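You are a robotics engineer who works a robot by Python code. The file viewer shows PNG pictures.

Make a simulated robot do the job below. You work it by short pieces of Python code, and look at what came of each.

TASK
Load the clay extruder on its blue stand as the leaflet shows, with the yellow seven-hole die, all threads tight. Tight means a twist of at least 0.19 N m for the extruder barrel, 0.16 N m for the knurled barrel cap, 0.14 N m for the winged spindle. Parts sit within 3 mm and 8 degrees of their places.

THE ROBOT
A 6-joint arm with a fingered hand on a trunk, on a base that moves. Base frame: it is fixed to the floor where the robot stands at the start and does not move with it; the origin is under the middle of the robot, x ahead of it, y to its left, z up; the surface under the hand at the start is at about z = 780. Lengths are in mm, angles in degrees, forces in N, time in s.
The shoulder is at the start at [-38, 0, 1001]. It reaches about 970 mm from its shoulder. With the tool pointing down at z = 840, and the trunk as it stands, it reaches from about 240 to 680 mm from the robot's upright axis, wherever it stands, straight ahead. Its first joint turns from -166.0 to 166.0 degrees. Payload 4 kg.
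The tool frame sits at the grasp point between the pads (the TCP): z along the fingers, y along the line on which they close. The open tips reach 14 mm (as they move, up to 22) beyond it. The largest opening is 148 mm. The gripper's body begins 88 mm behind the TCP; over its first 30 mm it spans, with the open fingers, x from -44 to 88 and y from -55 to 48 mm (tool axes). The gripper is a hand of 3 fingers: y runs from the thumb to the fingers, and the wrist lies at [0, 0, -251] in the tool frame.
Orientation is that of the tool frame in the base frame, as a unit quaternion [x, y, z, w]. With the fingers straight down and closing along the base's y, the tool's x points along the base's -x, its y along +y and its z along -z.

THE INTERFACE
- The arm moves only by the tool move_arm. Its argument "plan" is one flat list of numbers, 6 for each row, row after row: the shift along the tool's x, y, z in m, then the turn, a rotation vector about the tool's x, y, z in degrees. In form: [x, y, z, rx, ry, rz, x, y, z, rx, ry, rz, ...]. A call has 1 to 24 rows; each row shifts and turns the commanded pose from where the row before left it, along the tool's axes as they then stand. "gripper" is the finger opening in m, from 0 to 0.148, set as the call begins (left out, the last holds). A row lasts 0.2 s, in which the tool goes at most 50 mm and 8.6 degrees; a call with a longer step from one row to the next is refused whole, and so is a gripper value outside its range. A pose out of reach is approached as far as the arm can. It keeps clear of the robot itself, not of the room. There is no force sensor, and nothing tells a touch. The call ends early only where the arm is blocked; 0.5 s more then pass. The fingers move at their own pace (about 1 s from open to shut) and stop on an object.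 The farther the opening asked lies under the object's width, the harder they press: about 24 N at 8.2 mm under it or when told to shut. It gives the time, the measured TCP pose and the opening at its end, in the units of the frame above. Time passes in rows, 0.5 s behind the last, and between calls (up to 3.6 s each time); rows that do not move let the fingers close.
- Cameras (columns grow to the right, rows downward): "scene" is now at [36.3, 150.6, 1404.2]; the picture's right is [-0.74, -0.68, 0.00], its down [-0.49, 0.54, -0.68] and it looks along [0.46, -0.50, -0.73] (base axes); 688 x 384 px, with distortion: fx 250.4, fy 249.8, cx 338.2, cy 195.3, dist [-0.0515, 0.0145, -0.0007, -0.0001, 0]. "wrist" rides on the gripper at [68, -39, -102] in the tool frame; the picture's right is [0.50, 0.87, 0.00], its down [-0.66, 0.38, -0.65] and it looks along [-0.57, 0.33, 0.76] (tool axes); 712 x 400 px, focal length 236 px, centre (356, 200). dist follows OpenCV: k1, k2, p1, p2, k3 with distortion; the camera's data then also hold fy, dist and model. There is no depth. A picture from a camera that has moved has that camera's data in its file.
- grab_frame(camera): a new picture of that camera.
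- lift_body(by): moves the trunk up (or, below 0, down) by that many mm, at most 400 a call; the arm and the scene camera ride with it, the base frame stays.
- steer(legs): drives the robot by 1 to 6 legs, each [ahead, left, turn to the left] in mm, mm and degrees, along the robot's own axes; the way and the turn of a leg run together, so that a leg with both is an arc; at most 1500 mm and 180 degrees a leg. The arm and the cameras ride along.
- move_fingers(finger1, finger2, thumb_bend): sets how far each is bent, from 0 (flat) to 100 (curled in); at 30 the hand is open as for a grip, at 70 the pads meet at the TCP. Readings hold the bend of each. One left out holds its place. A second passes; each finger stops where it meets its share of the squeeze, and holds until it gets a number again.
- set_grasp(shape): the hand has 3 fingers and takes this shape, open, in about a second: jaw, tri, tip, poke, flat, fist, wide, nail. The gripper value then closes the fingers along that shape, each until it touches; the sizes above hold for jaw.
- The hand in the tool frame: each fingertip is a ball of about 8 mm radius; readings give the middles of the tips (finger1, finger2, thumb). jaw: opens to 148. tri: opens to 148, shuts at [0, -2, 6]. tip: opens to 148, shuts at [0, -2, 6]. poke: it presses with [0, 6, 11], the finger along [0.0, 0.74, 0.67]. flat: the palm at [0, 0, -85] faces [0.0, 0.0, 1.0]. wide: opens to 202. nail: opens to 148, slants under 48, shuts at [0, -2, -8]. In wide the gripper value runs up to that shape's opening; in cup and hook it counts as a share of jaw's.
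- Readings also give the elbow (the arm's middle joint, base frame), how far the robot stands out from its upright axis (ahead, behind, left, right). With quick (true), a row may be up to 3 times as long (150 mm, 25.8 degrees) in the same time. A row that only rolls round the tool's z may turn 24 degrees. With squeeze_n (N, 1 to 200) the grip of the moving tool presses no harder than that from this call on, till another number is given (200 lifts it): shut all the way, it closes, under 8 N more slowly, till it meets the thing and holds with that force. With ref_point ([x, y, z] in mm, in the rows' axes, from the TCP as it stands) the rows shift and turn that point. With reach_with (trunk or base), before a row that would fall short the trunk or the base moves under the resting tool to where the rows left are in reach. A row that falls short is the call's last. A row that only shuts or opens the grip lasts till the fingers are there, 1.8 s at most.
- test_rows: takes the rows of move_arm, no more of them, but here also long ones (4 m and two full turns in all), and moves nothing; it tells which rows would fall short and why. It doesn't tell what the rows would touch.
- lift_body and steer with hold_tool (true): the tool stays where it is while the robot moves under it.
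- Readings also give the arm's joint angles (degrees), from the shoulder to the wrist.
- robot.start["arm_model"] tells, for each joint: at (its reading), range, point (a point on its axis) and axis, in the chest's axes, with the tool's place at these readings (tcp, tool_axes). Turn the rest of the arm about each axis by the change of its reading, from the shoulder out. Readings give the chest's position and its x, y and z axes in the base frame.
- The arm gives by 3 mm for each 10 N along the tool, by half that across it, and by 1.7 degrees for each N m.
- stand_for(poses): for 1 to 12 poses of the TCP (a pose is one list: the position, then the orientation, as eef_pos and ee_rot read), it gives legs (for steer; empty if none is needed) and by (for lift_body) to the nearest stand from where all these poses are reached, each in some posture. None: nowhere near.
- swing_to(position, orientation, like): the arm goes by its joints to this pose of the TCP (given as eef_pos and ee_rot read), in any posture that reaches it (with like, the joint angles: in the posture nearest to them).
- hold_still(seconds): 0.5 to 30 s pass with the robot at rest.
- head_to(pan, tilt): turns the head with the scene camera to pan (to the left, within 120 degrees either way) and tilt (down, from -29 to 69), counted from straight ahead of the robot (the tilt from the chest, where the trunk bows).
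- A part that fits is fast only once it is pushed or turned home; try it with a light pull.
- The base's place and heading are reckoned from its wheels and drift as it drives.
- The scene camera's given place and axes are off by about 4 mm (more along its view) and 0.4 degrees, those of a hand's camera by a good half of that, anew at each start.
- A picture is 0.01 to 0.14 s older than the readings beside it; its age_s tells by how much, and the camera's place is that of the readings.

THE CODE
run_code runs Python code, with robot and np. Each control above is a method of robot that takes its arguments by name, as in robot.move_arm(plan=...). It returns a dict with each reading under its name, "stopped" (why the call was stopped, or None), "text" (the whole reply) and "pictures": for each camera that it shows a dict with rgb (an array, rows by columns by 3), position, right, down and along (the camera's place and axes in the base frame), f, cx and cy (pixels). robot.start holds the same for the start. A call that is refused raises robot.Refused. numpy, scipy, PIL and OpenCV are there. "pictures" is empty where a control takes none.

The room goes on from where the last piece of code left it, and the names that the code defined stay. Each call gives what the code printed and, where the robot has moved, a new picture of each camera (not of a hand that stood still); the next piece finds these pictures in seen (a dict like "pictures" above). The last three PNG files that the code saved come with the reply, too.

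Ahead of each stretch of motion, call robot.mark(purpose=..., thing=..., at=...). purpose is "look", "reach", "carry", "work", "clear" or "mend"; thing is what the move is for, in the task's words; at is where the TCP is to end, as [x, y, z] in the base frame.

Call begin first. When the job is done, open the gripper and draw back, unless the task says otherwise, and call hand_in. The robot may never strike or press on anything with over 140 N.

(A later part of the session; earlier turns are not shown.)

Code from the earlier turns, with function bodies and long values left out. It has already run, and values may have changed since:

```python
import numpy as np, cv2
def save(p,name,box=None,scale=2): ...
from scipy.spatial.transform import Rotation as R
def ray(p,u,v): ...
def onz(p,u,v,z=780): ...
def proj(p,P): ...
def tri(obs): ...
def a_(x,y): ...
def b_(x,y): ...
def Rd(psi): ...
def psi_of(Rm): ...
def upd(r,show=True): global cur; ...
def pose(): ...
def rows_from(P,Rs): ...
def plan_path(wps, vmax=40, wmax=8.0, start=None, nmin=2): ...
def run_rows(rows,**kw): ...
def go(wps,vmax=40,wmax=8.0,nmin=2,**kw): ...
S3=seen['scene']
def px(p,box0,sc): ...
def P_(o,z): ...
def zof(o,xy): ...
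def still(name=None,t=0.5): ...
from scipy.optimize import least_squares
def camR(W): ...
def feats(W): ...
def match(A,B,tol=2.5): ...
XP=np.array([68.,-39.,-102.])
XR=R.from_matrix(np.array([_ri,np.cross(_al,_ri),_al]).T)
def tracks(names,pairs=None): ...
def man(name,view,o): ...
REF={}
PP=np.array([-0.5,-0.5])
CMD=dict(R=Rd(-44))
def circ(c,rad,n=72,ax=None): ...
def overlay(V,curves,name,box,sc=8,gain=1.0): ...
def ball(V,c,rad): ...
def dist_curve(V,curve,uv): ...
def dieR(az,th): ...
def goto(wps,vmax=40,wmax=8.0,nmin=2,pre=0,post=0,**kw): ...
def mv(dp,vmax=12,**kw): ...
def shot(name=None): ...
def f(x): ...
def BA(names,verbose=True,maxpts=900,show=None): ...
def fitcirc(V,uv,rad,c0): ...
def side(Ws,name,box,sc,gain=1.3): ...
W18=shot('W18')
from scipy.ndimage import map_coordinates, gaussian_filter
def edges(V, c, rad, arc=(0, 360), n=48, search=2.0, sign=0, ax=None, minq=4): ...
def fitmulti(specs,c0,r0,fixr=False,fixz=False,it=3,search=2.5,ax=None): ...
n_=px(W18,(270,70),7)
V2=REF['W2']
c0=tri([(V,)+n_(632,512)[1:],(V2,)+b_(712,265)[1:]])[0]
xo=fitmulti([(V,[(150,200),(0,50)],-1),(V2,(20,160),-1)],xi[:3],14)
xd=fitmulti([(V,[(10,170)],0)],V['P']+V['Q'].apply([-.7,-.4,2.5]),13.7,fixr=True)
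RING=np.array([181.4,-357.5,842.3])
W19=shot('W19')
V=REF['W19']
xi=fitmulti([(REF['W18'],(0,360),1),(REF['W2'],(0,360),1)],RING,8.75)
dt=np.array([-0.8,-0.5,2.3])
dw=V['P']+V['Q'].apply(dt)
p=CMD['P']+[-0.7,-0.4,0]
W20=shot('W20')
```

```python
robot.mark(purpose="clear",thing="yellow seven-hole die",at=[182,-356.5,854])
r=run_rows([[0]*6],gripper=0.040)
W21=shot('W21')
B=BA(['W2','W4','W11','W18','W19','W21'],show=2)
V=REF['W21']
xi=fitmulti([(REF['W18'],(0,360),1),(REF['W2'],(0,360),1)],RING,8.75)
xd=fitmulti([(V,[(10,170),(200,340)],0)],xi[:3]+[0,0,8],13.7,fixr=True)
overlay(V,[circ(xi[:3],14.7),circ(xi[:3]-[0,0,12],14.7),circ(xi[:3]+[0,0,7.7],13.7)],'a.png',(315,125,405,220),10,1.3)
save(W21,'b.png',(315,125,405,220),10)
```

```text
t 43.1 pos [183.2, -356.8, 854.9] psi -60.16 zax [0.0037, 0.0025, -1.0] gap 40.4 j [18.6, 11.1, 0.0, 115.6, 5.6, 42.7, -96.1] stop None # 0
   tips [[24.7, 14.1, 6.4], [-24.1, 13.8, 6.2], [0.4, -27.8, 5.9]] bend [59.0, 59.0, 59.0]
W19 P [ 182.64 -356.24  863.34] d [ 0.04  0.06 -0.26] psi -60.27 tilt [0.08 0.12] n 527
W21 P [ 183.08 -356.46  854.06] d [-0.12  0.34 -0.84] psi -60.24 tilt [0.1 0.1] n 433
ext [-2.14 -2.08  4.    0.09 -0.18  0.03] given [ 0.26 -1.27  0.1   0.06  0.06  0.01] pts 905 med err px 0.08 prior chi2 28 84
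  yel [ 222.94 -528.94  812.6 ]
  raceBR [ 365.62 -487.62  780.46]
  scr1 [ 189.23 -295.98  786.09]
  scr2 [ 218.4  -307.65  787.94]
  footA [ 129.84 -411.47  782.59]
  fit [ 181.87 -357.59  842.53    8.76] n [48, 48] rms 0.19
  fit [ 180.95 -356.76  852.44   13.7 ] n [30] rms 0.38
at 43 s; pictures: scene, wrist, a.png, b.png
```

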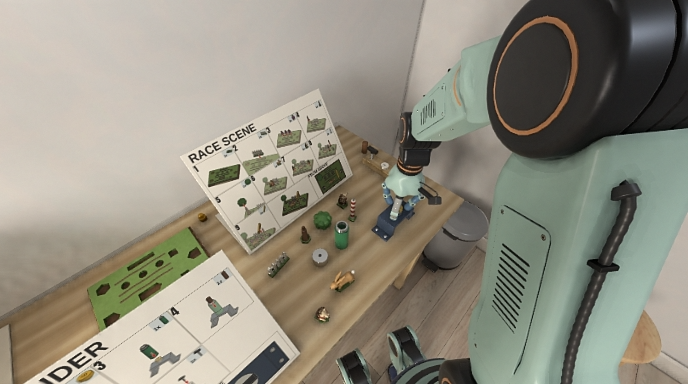

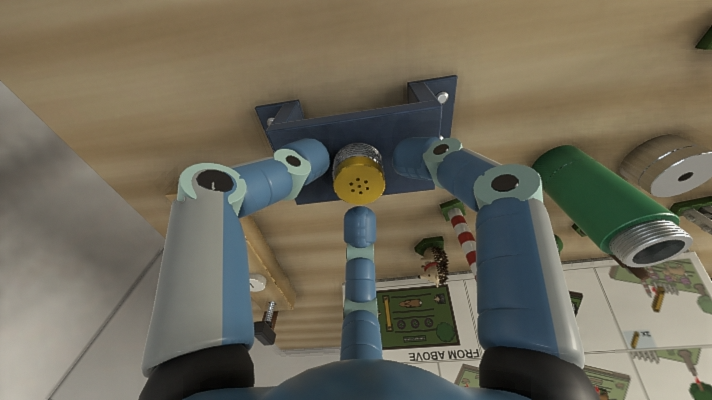

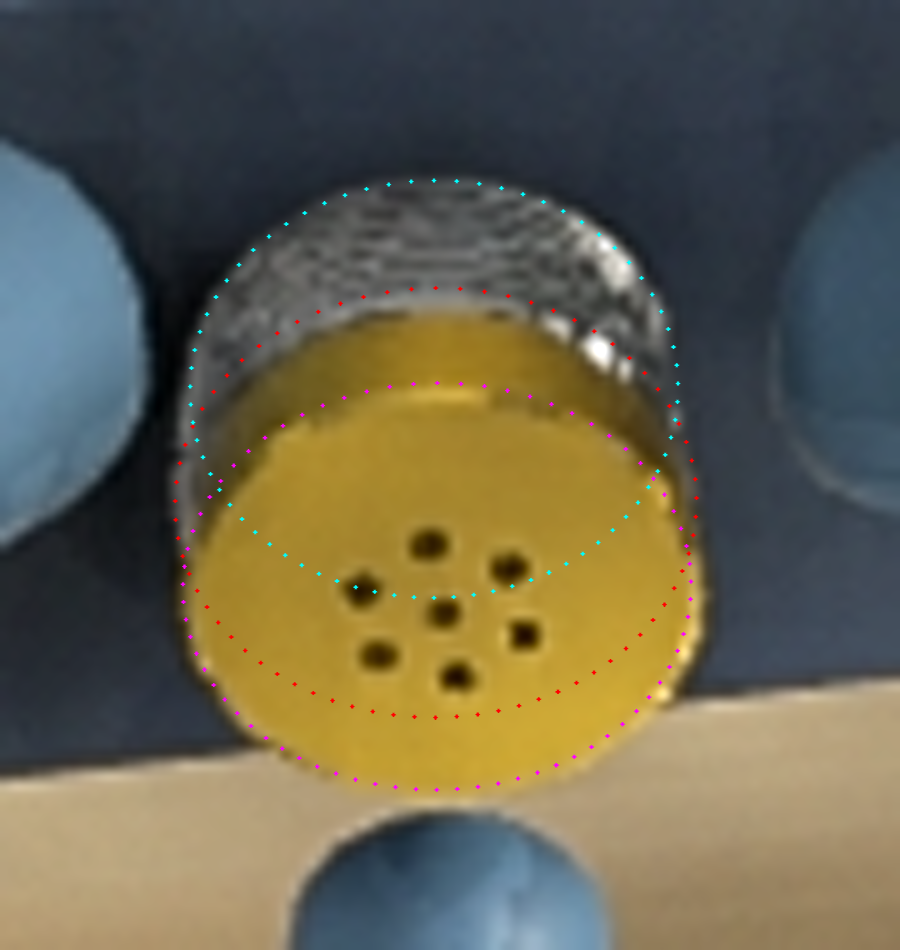

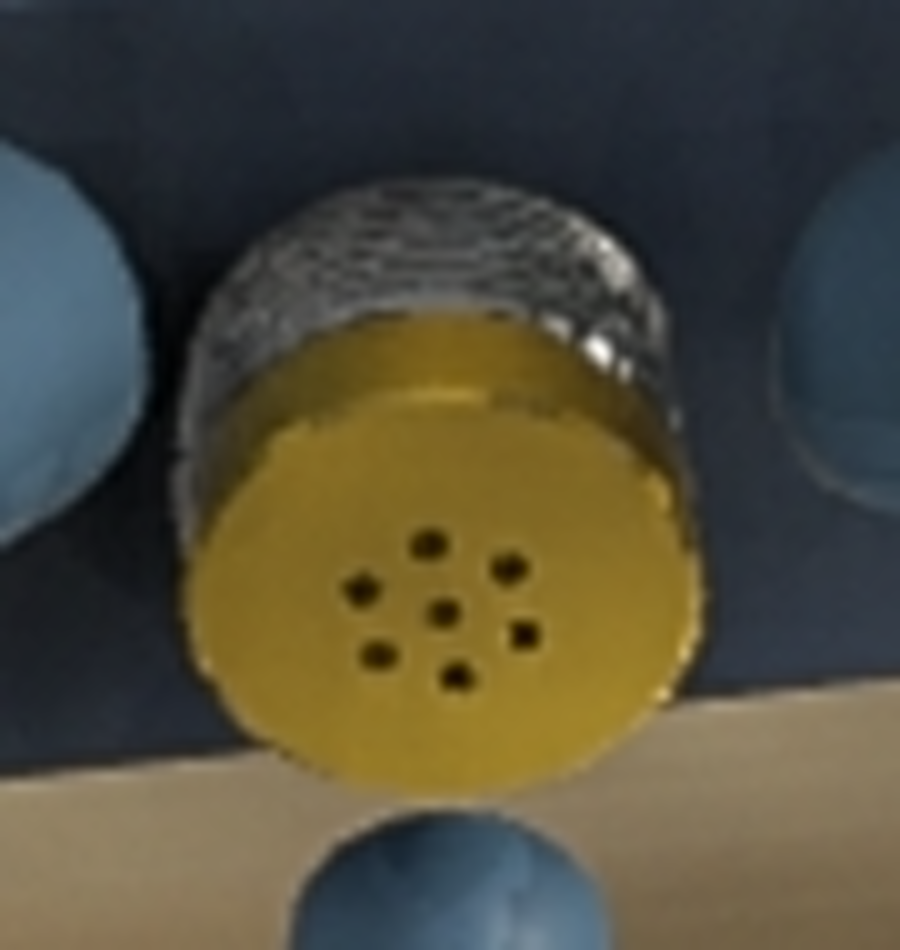

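```python
RING=xi[:3].copy()
save(W18,'a.png',(495,105,675,235),8)
save(W21,'b.png',(520,125,712,285),7)
```

```text
at 43 s; pictures: a.png, b.png
```

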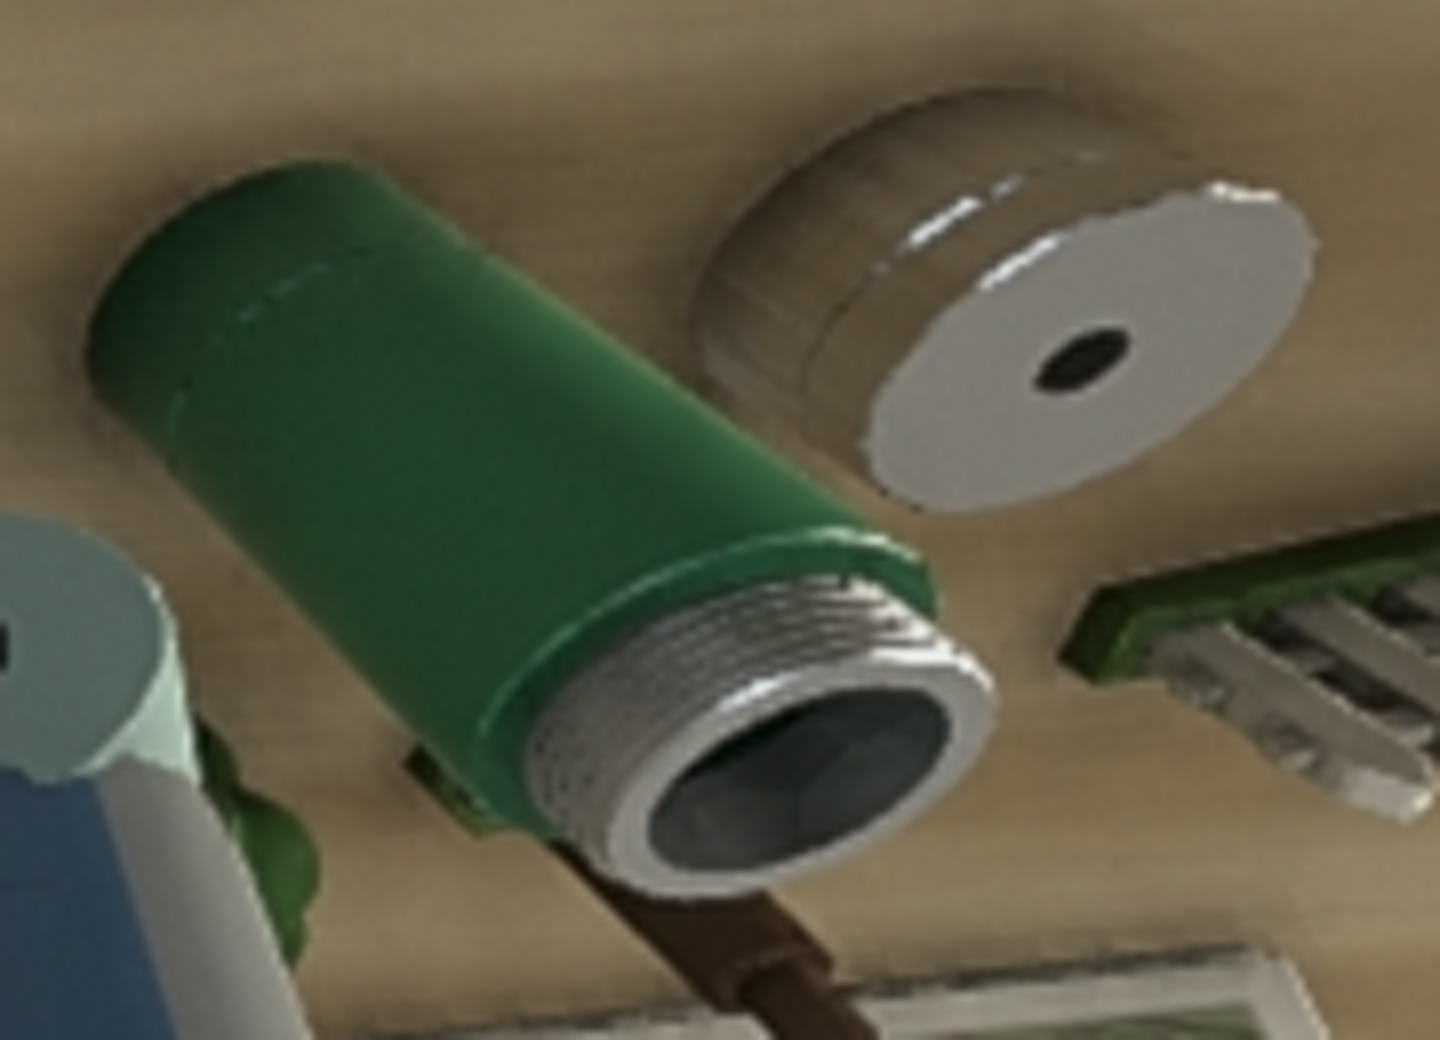

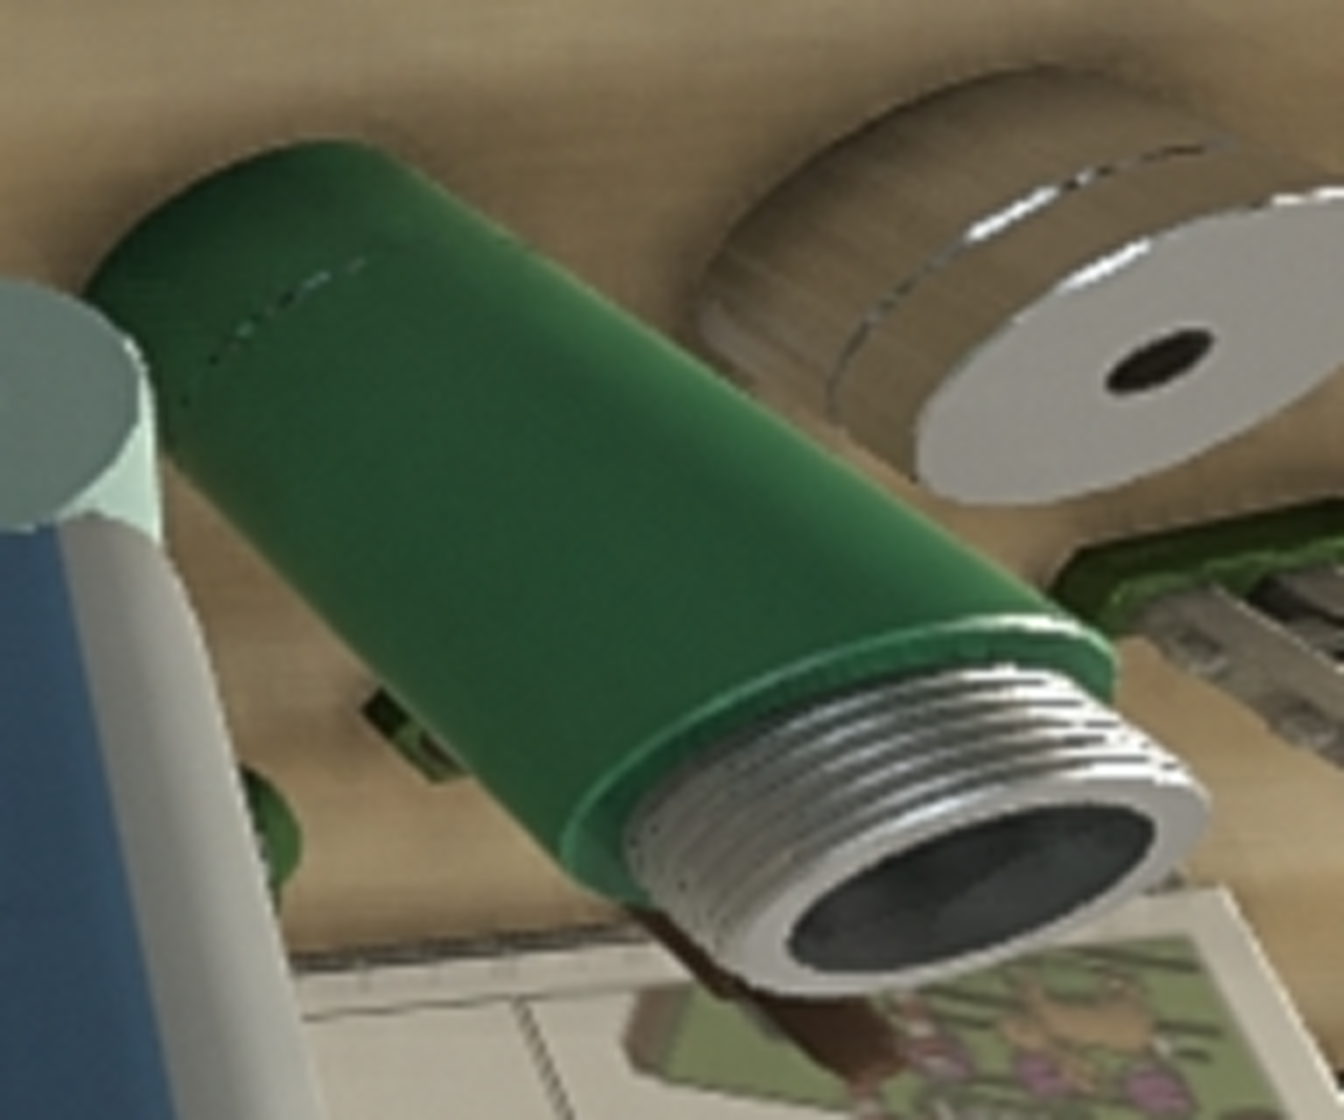

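```python
Va,Vb,V2=REF['W18'],REF['W21'],REF['W2']
a8=px(Va,(495,105),8);b7=px(Vb,(520,125),7)
c0,e=tri([a8(800,780),b7(973,887),(V2,)+b_(1231,594)[1:]]);print(c0,e)
bi=fitmulti([(Va,(0,360),1),(Vb,(0,360),1),(V2,(0,360),1)],c0,11.5)
k0,e=tri([a8(1082,360),b7(1160,360)]);print(k0,e)
ki=fitmulti([(Va,(0,360),1),(Vb,(0,360),1)],k0,4)
ko=fitmulti([(Va,(-20,160),0),(Vb,(40,160),0)],ki[:3],21.5)
def fit_rz(V,pp,xy,r0,z0):
    uv=np.array([p[1:] for p in pp]);o=least_squares(lambda x:dist_curve(V,circ([xy[0],xy[1],x[1]],x[0],180),uv),[r0,z0]);return o.x.round(2),o.fun.round(1)
print('shoulder',fit_rz(Va,[a8(*p) for p in[(478,760),(520,670),(620,598),(740,545),(850,530),(930,580),(510,820)]],bi,19,858))
print('base',fit_rz(Va,[a8(*p) for p in[(87,345),(125,270),(200,200),(310,160)]],bi,19,780))
print('seam',fit_rz(Va,[a8(*p) for p in[(172,420),(245,315),(370,252)]],bi,19,800))
print('neck',fit_rz(Va,[a8(*p) for p in[(640,892),(700,900),(850,860),(960,780),(998,700)]],bi,15,870))
print('capbase',fit_rz(Va,[a8(*p) for p in[(692,310),(740,220),(850,130),(980,88),(1080,100)]],ki,22,780))
print('capseam',fit_rz(Va,[a8(*p) for p in[(805,380),(880,272),(1010,185),(1090,155)]],ki,22,800))
overlay(Va,[circ(bi[:3],bi[3]),circ(bi[:3],15),circ(bi[:3]-[0,0,12],19),circ([bi[0],bi[1],780],19),circ(ki[:3],ko[3]),circ([ki[0],ki[1],780],ko[3])],'a.png',(495,105,675,235),8,1.3)
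```

```text
[ 292.859 -228.814  871.681] [array([-0.5, -0.3]), array([-0.1,  0.5]), array([ 0.2, -0. ])]
  fit [ 295.3  -228.06  870.61   11.25] n [48, 48, 48] rms 0.18
[ 325.854 -159.648  808.046] [array([ 0., -0.]), array([-0.1,  0. ])]
  fit [ 326.17 -159.57  807.95    4.04] n [48, 48] rms 0.10
  fit [ 326.69 -159.39  807.71   19.82] n [24, 16] rms 0.20
shoulder (array([ 18.53, 858.05]), array([ 0.7, -0.2,  0.3, -0.2, -0.7, -0.2,  0.5]))
base (array([ 19.94, 781.29]), array([ 0.2,  0.2, -0.2, -0.2]))
seam (array([ 18.67, 800.37]), array([-0.1, -0.1,  0.3]))
neck (array([ 14.91, 870.46]), array([ 0. , -0.1, -0.2,  0.2, -0. ]))
capbase (array([ 21.02, 780.59]), array([ 0.3, -0.2, -0.4,  0.3, -0.1]))
capseam (array([ 20.97, 798.98]), array([ 0.3, -0. , -0.1, -0.3]))
at 43 s; pictures: a.png
```

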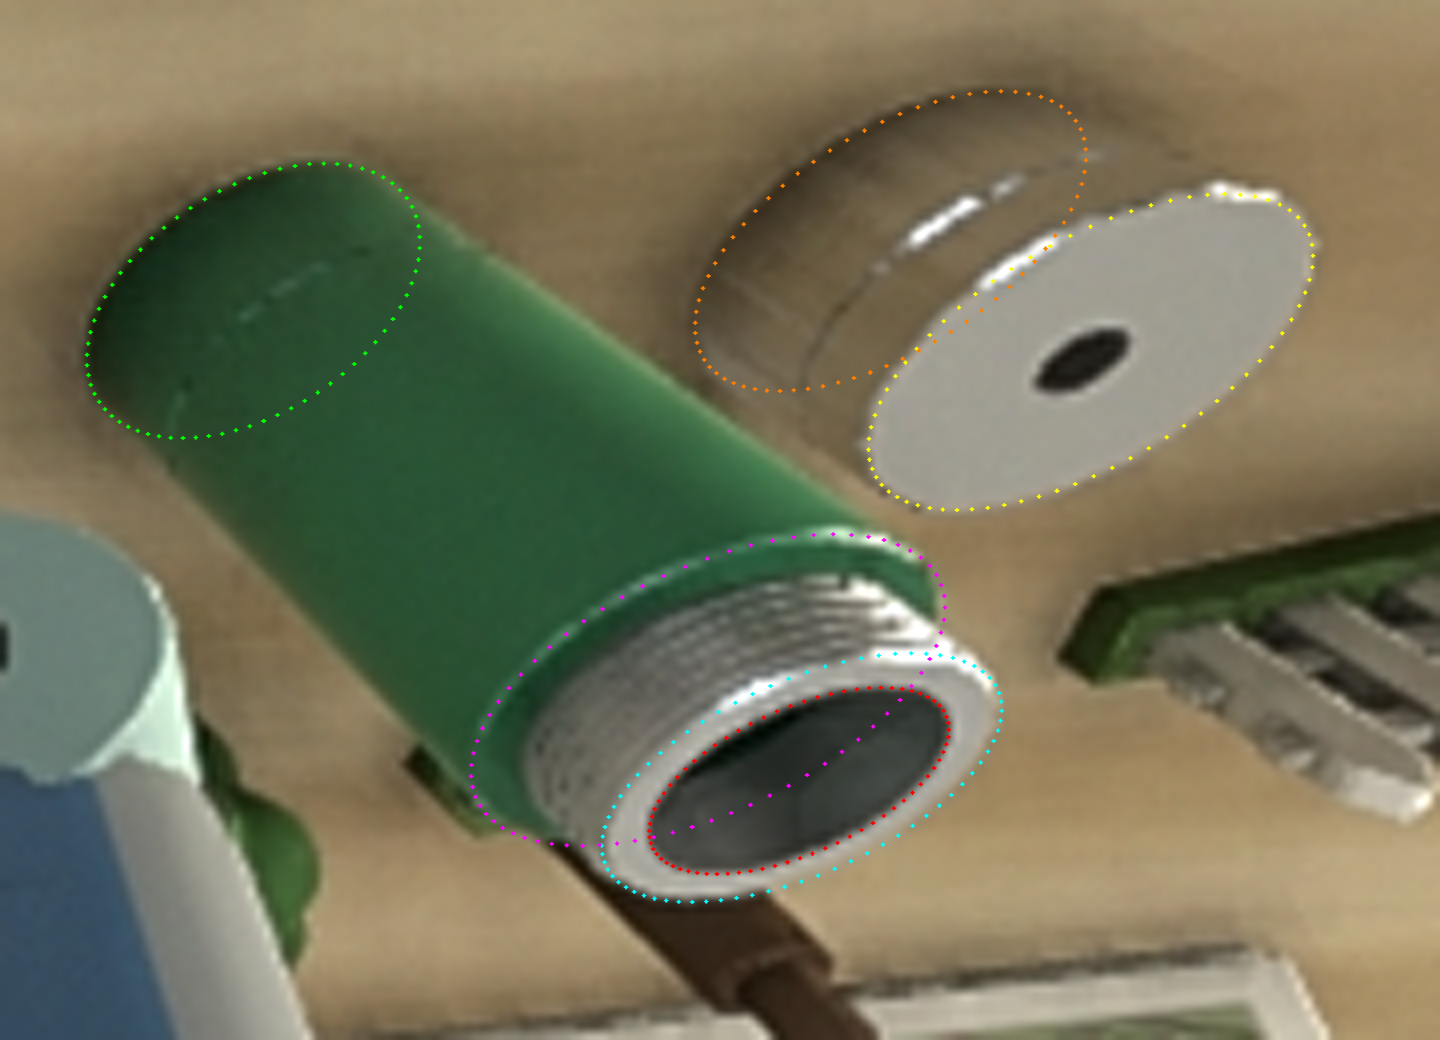

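```python
CMD['P']=REF['W21']['P']+[0,0,-0.4]
BAR=bi[:3].copy();CAP=ki[:3].copy()
robot.mark(purpose="reach",thing="extruder barrel",at=[295.3,-228.1,846])
r=goto([([188,-351,890],-52),([245,-285,915],-12),([295.3,-228.1,900],15)],vmax=28,gripper=0.056)
W22=shot('W22')
B=BA(['W2','W4','W11','W18','W21','W22'],show=2)
V=REF['W22']
bi=fitmulti([(REF['W18'],(0,360),1),(V,(0,360),1),(REF['W2'],(0,360),1)],BAR,11.25)
overlay(V,[circ(bi[:3],bi[3]),circ(bi[:3],15),circ(bi[:3]-[0,0,12],19),circ([bi[0],bi[1],780.5],19)],'a.png',(290,70,430,230),7,1.3)
```

```text
t 45.7 pos [293.7, -227.8, 901.6] psi 15.40 zax [0.0, 0.0, -1.0] gap 56.3 j [-6.0, 2.7, 0.0, 118.2, -1.5, 47.9, -142.4] stop None # 0
   tips [[31.9, 18.4, 6.4], [-30.1, 17.6, 6.6], [-0.4, -36.4, 5.9]] bend [55.0, 55.0, 55.0]
   cmd [ 295.3 -228.1  900. ]
W21 P [ 182.93 -356.01  854.06] d [-0.27  0.79 -0.84] psi -60.27 tilt [0.11 0.05] n 426
W22 P [ 292.88 -228.45  900.8 ] d [-0.82 -0.65 -0.8 ] psi 15.29 tilt [0.05 0.06] n 69
ext [-1.88 -2.09  4.    0.06 -0.11  0.11] given [-0.17 -1.3   0.25  0.05  0.07  0.03] pts 791 med err px 0.07 prior chi2 29 84
  yel [ 223.06 -528.46  812.37]
  raceBR [ 365.85 -487.06  780.47]
  scr1 [ 189.28 -295.42  786.55]
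  scr2 [ 218.48 -307.03  788.31]
  footA [ 129.96 -410.66  783.03]
  fit [ 295.84 -227.2   870.54   11.26] n [48, 7, 48] rms 0.27
at 46 s; pictures: scene, wrist, a.png
```

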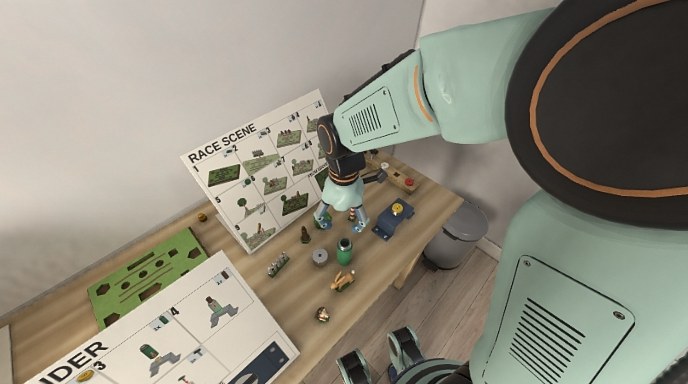

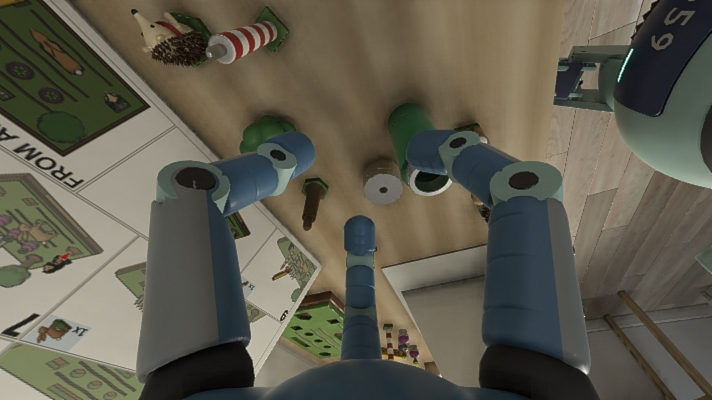

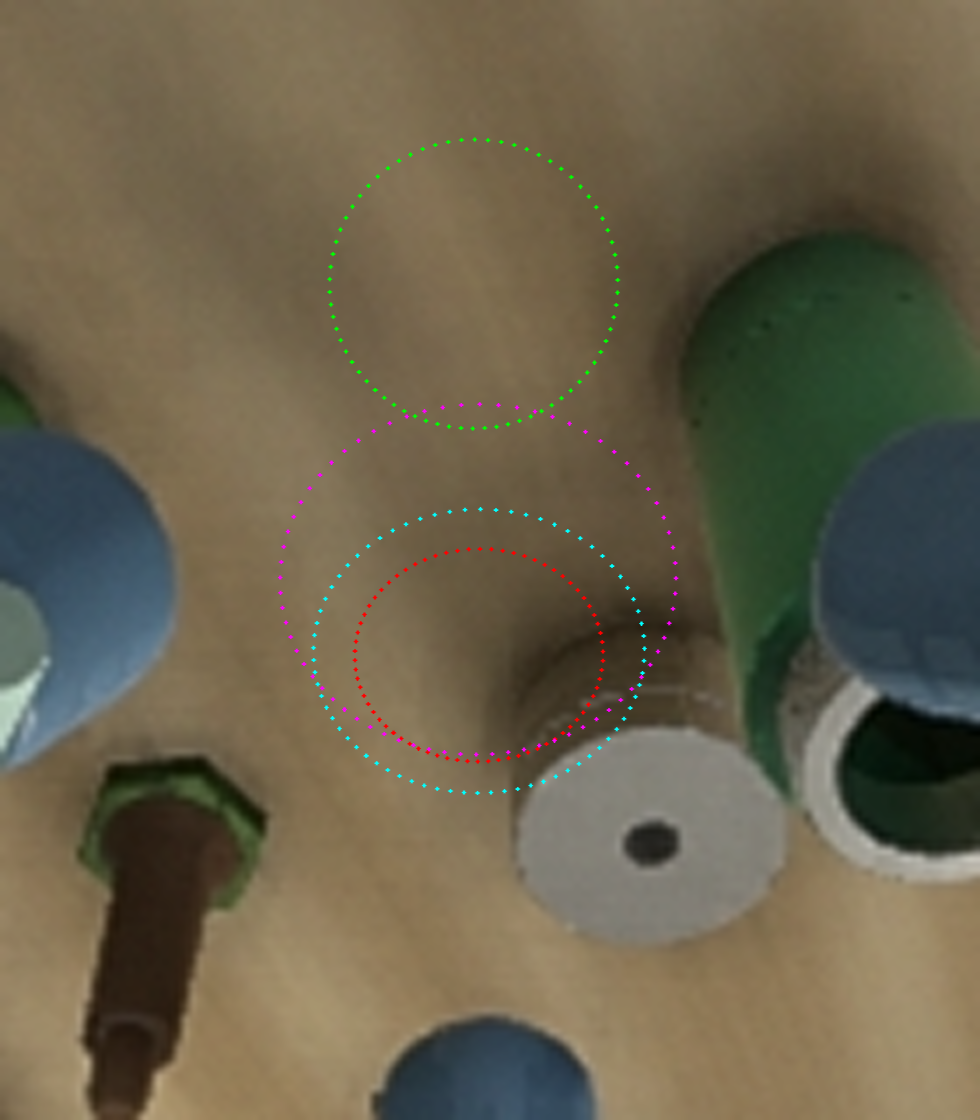

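```python
S4=seen['scene']
side([S3,S4],'a.png',(290,180,420,300),6,1.1)
save(np.clip(W22['rgb']*1.4,0,255).astype(np.uint8),'b.png',(350,90,510,230),8)
rows=plan_path([(np.array([188,-351,890.]),Rd(-52)),(np.array([245,-285,915.]),Rd(-12)),(np.array([295.3,-228.1,900]),Rd(15))],28,start=(np.array([183,-356.4,853.7]),Rd(-60.3)))
p=np.array([183,-356.4,853.7]);Q=Rd(-60.3)
for w in rows:
    p=p+Q.apply(w[:3]*1000);Q=Q*R.from_rotvec(w[3:],degrees=True);print(p.round(0),round(psi_of(Q)))
```

```text
[ 184. -355.  866.] -58
[ 187. -352.  888.] -53
[ 194. -344.  898.] -45
[ 205. -332.  905.] -36
[ 218. -316.  911.] -28
[ 232. -300.  914.] -20
[ 246. -283.  915.] -11
[ 261. -267.  913.] -3
[ 277. -249.  908.] 6
[ 289. -235.  903.] 12
[ 295. -228.  900.] 15
at 46 s; pictures: a.png, b.png
```

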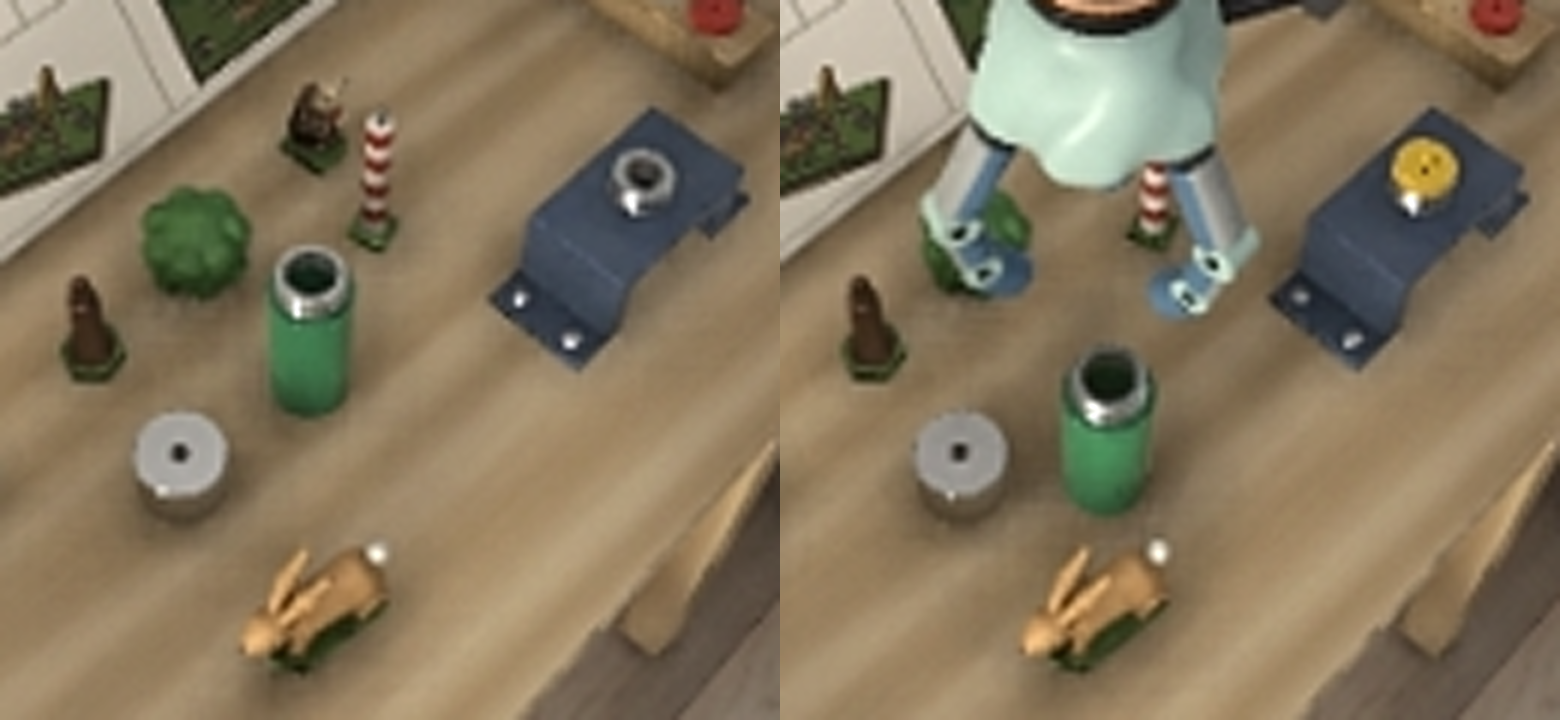

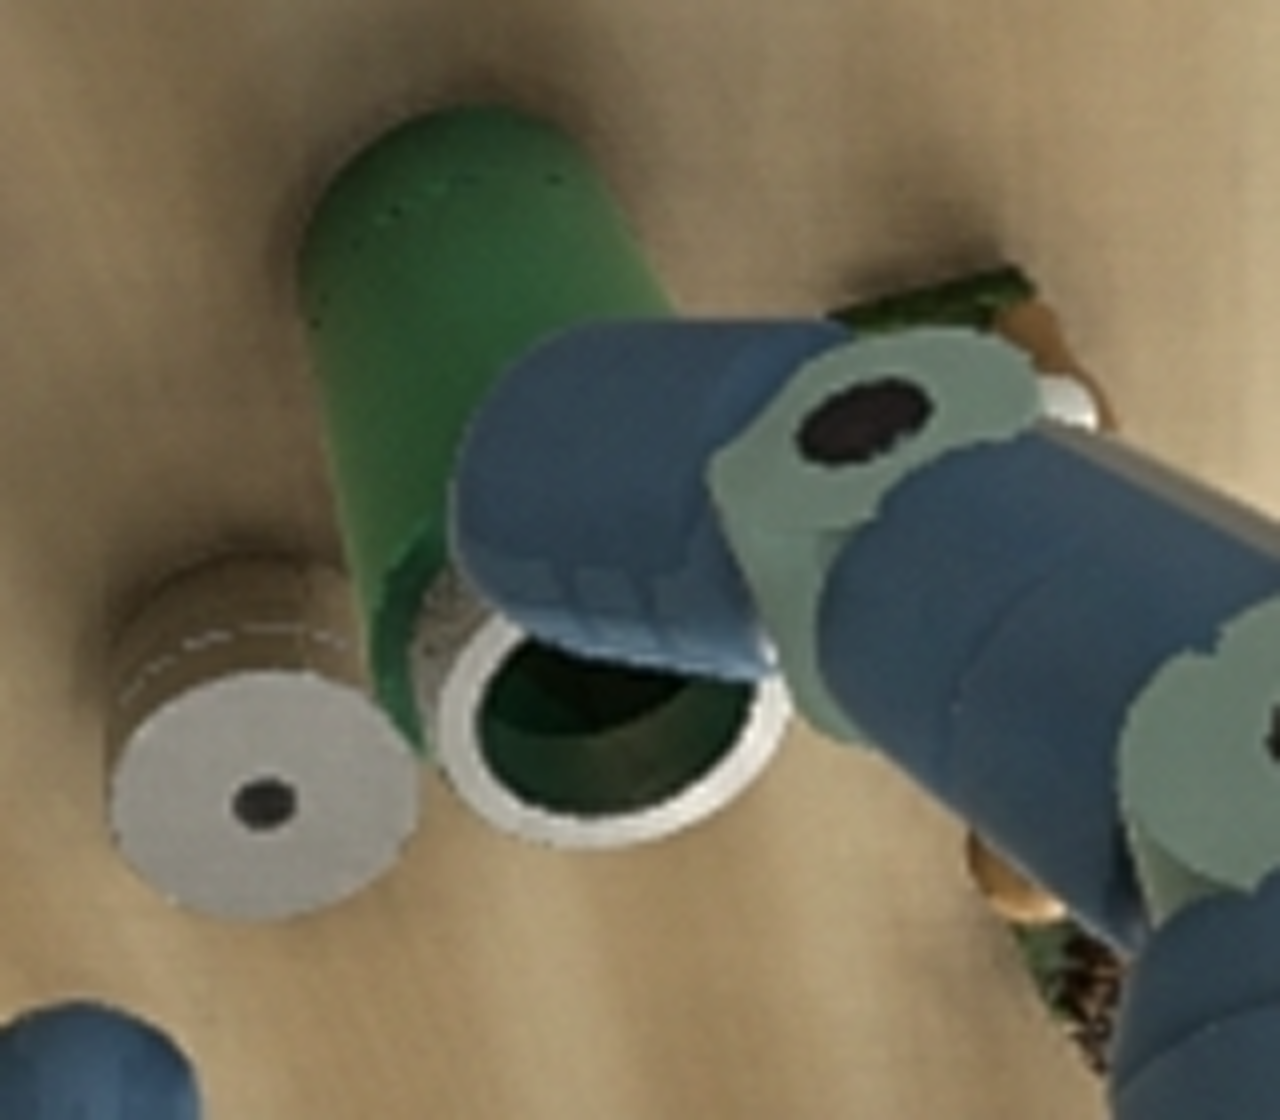

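```python
V=REF['W22'];m_=px(V,(350,90),8)
c0=P_(m_(616,716),870.5);print(c0)
bi=fitmulti([(V,(0,210),1)],c0,11.25,fixz=True)
print('base',fit_rz(V,[m_(*p) for p in[(297,260),(325,180),(390,120),(480,103),(555,128)]],bi,19,780))
robot.mark(purpose="reach",thing="extruder barrel",at=[float(bi[0]),float(bi[1]),846])
CMD['P']=REF['W22']['P'].copy()
r=goto([([bi[0],bi[1],892],15)],vmax=18)
W23=shot('W23')
B=BA(['W2','W11','W18','W21','W22','W23'],show=2)
V=REF['W23']
bi=fitmulti([(REF['W22'],(0,210),1),(V,(0,360),1)],bi[:3],11.25,fixr=True)
overlay(V,[circ(bi[:3],bi[3]),circ(bi[:3],15),circ(bi[:3]-[0,0,12],19),circ([bi[0],bi[1],780.5],19)],'a.png',(290,70,430,230),7,1.3)
```

```text
[ 271.66 -186.32  870.5 ]
  fit [ 271.43 -186.86  870.5    11.43] n [29] rms 0.11
base (array([ 18.36, 778.21]), array([ 1.1,  0.6, -0.1, -0.3, -1. ]))
t 47.1 pos [270.5, -186.7, 893.0] psi 15.17 zax [0.0042, -0.0015, -1.0] gap 56.3 j [-9.3, -1.9, 0.0, 126.5, -2.5, 44.3, -138.3] stop None # 0
   tips [[31.9, 18.4, 6.4], [-30.1, 17.6, 6.6], [-0.4, -36.4, 5.9]] bend [55.0, 55.0, 55.0]
   cmd [ 271.43 -186.86  892.  ]
W22 P [ 292.88 -228.33  901.19] d [-0.82 -0.53 -0.41] psi 15.35 tilt [0.04 0.04] n 203
W23 P [ 270.79 -187.26  893.02] d [ 0.29 -0.56  0.02] psi 15.26 tilt [0.17 0.  ] n 197
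ext [-1.81 -2.17  4.   -0.    0.08 -0.02] given [-0.26 -0.93  0.5   0.06  0.07  0.04] pts 718 med err px 0.08 prior chi2 28 84
  scr1 [ 189.52 -294.87  785.6 ]
  scr2 [ 218.79 -306.44  787.64]
  footA [ 130.31 -410.62  782.46]
  fit [ 271.21 -184.64  868.9    11.25] n [28, 39] rms 0.58
at 47 s; pictures: scene, wrist, a.png
```

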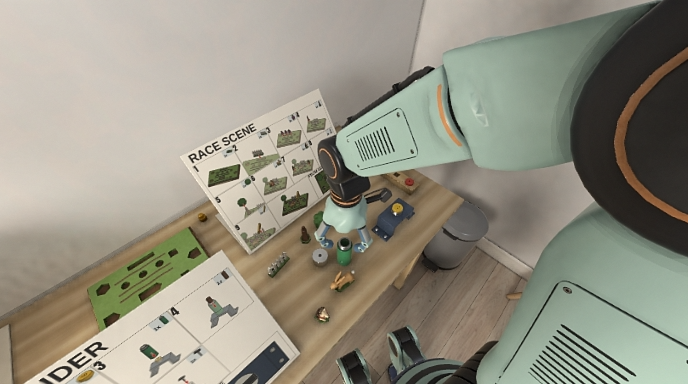

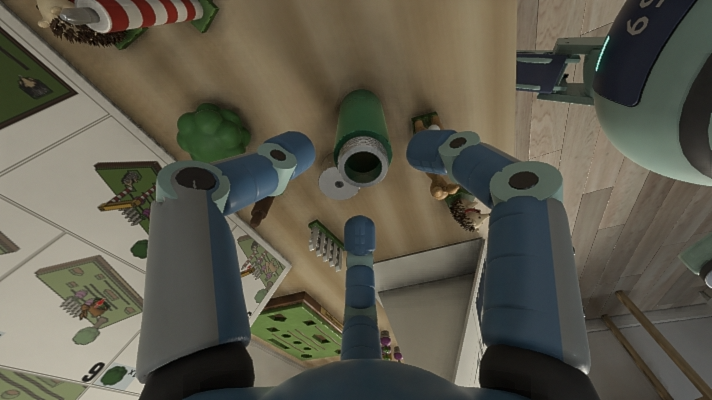

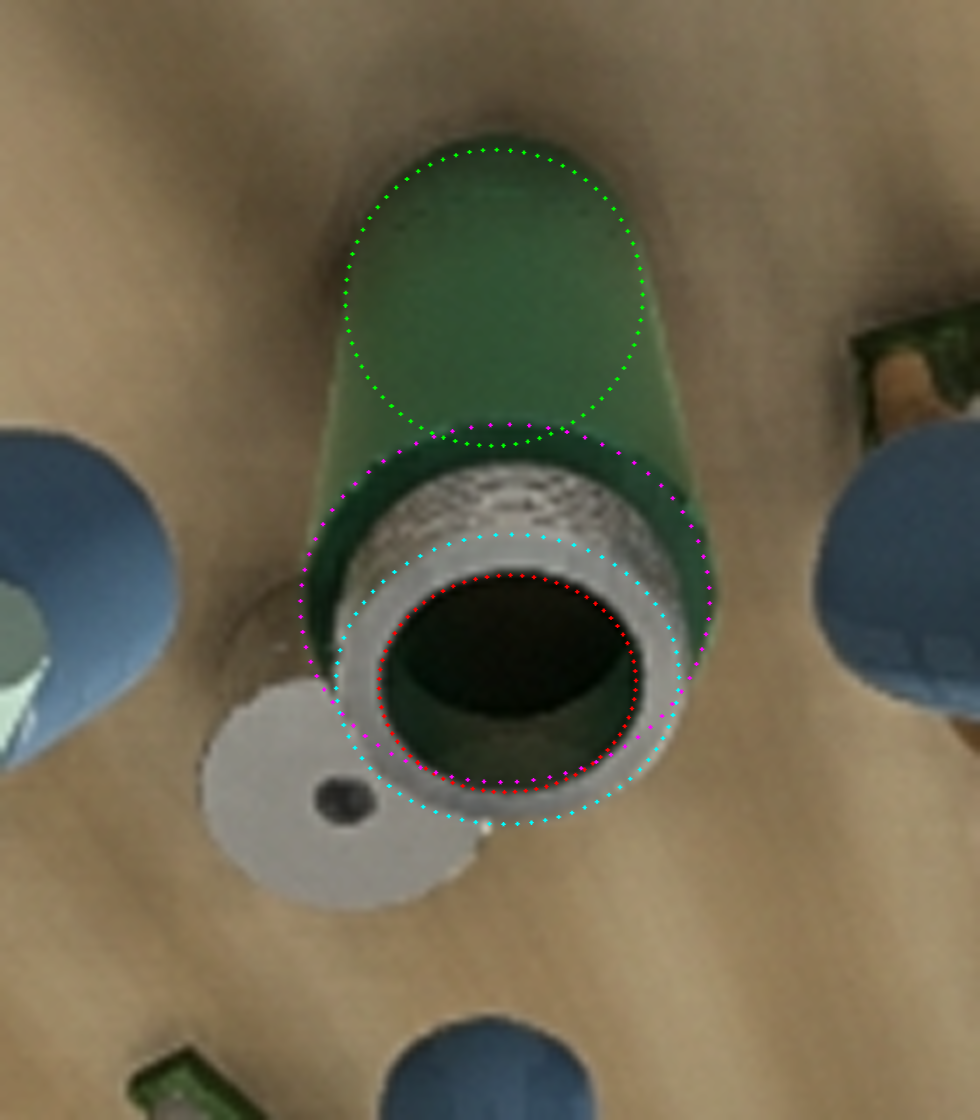

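```python
m_=px(V,(290,70),7)
bi=fitmulti([(V,(0,360),1)],P_(m_(509,684),870.5),11.25,fixz=True)
print('base',fit_rz(V,[m_(*p) for p in[(350,240),(400,165),(495,133),(590,165),(640,240)]],bi,19,780))
CMD['P']=REF['W23']['P'].copy()
r=goto([([bi[0],bi[1],880],None),([bi[0],bi[1],846],None)],vmax=12)
W24=shot('W24')
B=BA(['W2','W18','W21','W22','W23','W24'],show=2)
V=REF['W24']
bi=fitmulti([(REF['W23'],(0,360),1),(V,(0,360),1)],bi[:3],11.25)
print('in tool',V['Q'].inv().apply(bi[:3]-V['P']))
overlay(V,[circ(bi[:3],bi[3]),circ(bi[:3],15),circ(bi[:3]-[0,0,12],19),circ([bi[0],bi[1],780.5],19)],'a.png',(290,90,430,260),6,1.3)
```

```text
fit [ 270.06 -185.26  870.5    11.39] n [48] rms 0.11
base (array([ 19.35, 779.23]), array([-0.3, -0.3,  0.1,  0.2,  0.3]))
t 48.5 pos [271.2, -183.6, 845.2] psi 15.29 zax [0.002, 0.0003, -1.0] gap 56.3 j [-9.4, 3.6, 0.0, 129.3, -2.9, 35.9, -137.6] stop None # 0
   tips [[31.9, 18.4, 6.4], [-30.1, 17.6, 6.6], [-0.4, -36.4, 5.9]] bend [55.0, 55.0, 55.0]
   cmd [ 270.06 -185.26  846.  ]
W23 P [ 270.66 -186.44  892.73] d [ 0.16  0.26 -0.27] psi 15.18 tilt [ 0.22 -0.03] n 434
W24 P [ 271.41 -184.02  845.  ] d [ 0.21 -0.42 -0.2 ] psi 15.19 tilt [0.14 0.03] n 330
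ext [-1.95 -2.04  4.    0.06 -0.01 -0.06] given [-0.24 -1.1   0.77  0.05  0.06  0.07] pts 903 med err px 0.08 prior chi2 23 84
  scr1 [ 189.61 -295.3   786.23]
  scr2 [ 218.88 -306.78  788.2 ]
  footA [ 130.54 -410.69  783.85]
  fit [ 269.55 -185.19  871.41   11.27] n [48, 48] rms 0.11
in tool [  2.037  -0.64  -26.415]
at 48 s; pictures: scene, wrist, a.png
```

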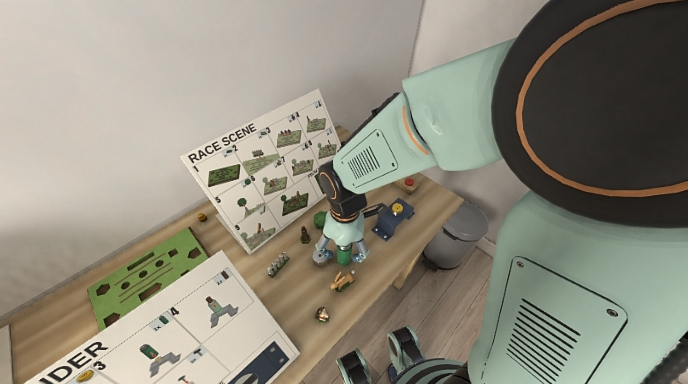

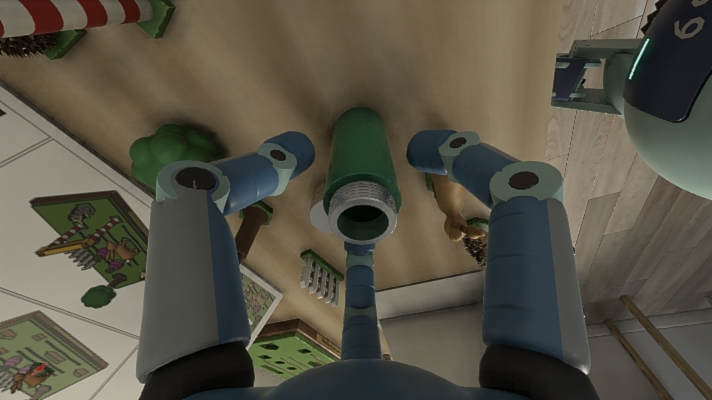

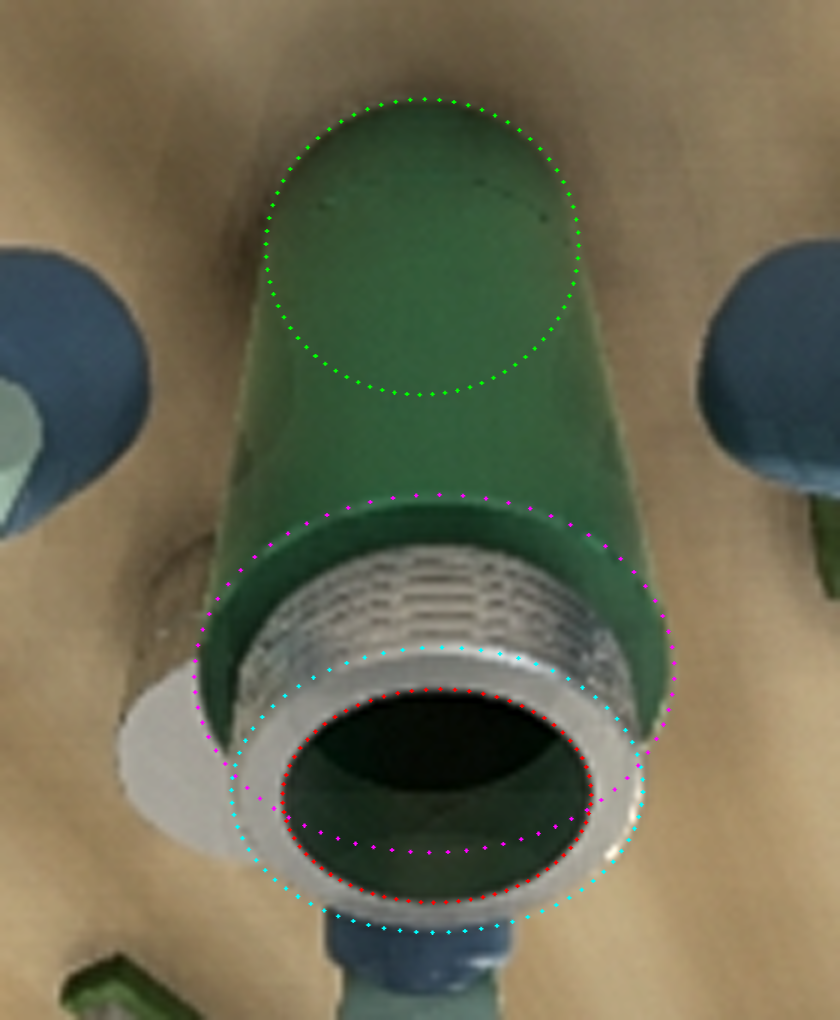

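```python
CMD['P']=REF['W24']['P'].copy()
r=goto([([bi[0]+0.1,bi[1],845],None)],vmax=4)
r=run_rows([[0]*6],gripper=0.0,squeeze_n=14)
W25=shot('W25')
def handcam(W,e=None):
    # the picture with the camera placed in the tool frame
    e=B['e'] if e is None else e
    M=(XR*R.from_rotvec(e[3:6],degrees=True)).as_matrix()
    return dict(rgb=W['rgb'],position=XP+e[:3],right=M[:,0],down=M[:,1],along=M[:,2],f=235.8,cx=356+PP[0],cy=200+PP[1])
def barrel_in_hand(W,c0=(0,0,-26.4),name='a.png'):
    H=handcam(W);t=fitmulti([(H,(0,360),1)],np.array(c0,float),11.27,fixr=True)[:3]
    b0=t+[0,0,90.5]
    e=edges(H,b0,18.8,(195,345),n=72,search=3,sign=0,minq=2)
    o=least_squares(lambda x:dist_curve(H,circ([x[0],x[1],b0[2]],18.8,180),e),b0[:2],loss='soft_l1',f_scale=0.3)
    b=np.r_[o.x,b0[2]];print('top',t.round(2),'bottom',b.round(2),len(e),'rms %.2f'%np.sqrt((o.fun**2).mean()))
    overlay(H,[circ(t,11.27),circ(b,18.8),circ(t+(b-t)*12/90,18.8)],name,(290,90,430,260),6,1.3)
    return t,b
bt,bb=barrel_in_hand(W25)
```

```text
t 49.1 pos [268.7, -184.9, 844.9] psi 15.17 zax [0.0017, 0.0022, -1.0] gap 56.3 j [-9.0, 3.5, 0.0, 129.6, -2.8, 35.8, -138.1] stop None # 0
   tips [[31.9, 18.4, 6.4], [-30.1, 17.6, 6.6], [-0.4, -36.4, 5.9]] bend [55.0, 55.0, 55.0]
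   cmd [ 269.65 -185.19  845.  ]
t 51.0 pos [268.3, -185.1, 844.1] psi 15.17 zax [0.0017, 0.0022, -1.0] gap 35.3 j [-9.0, 3.5, 0.0, 129.6, -2.8, 35.8, -138.1] stop None # 0
   tips [[20.0, 11.7, 4.9], [-21.3, 13.3, 4.6], [-0.8, -23.9, 5.1]] bend [62.0, 61.0, 60.0]
  fit [ -0.7   -0.69 -27.25  11.27] n [48] rms 0.10
top [ -0.7   -0.69 -27.25] bottom [-0.4  -0.23 63.25] 29 rms 0.65
at 51 s; pictures: scene, wrist, a.png
```

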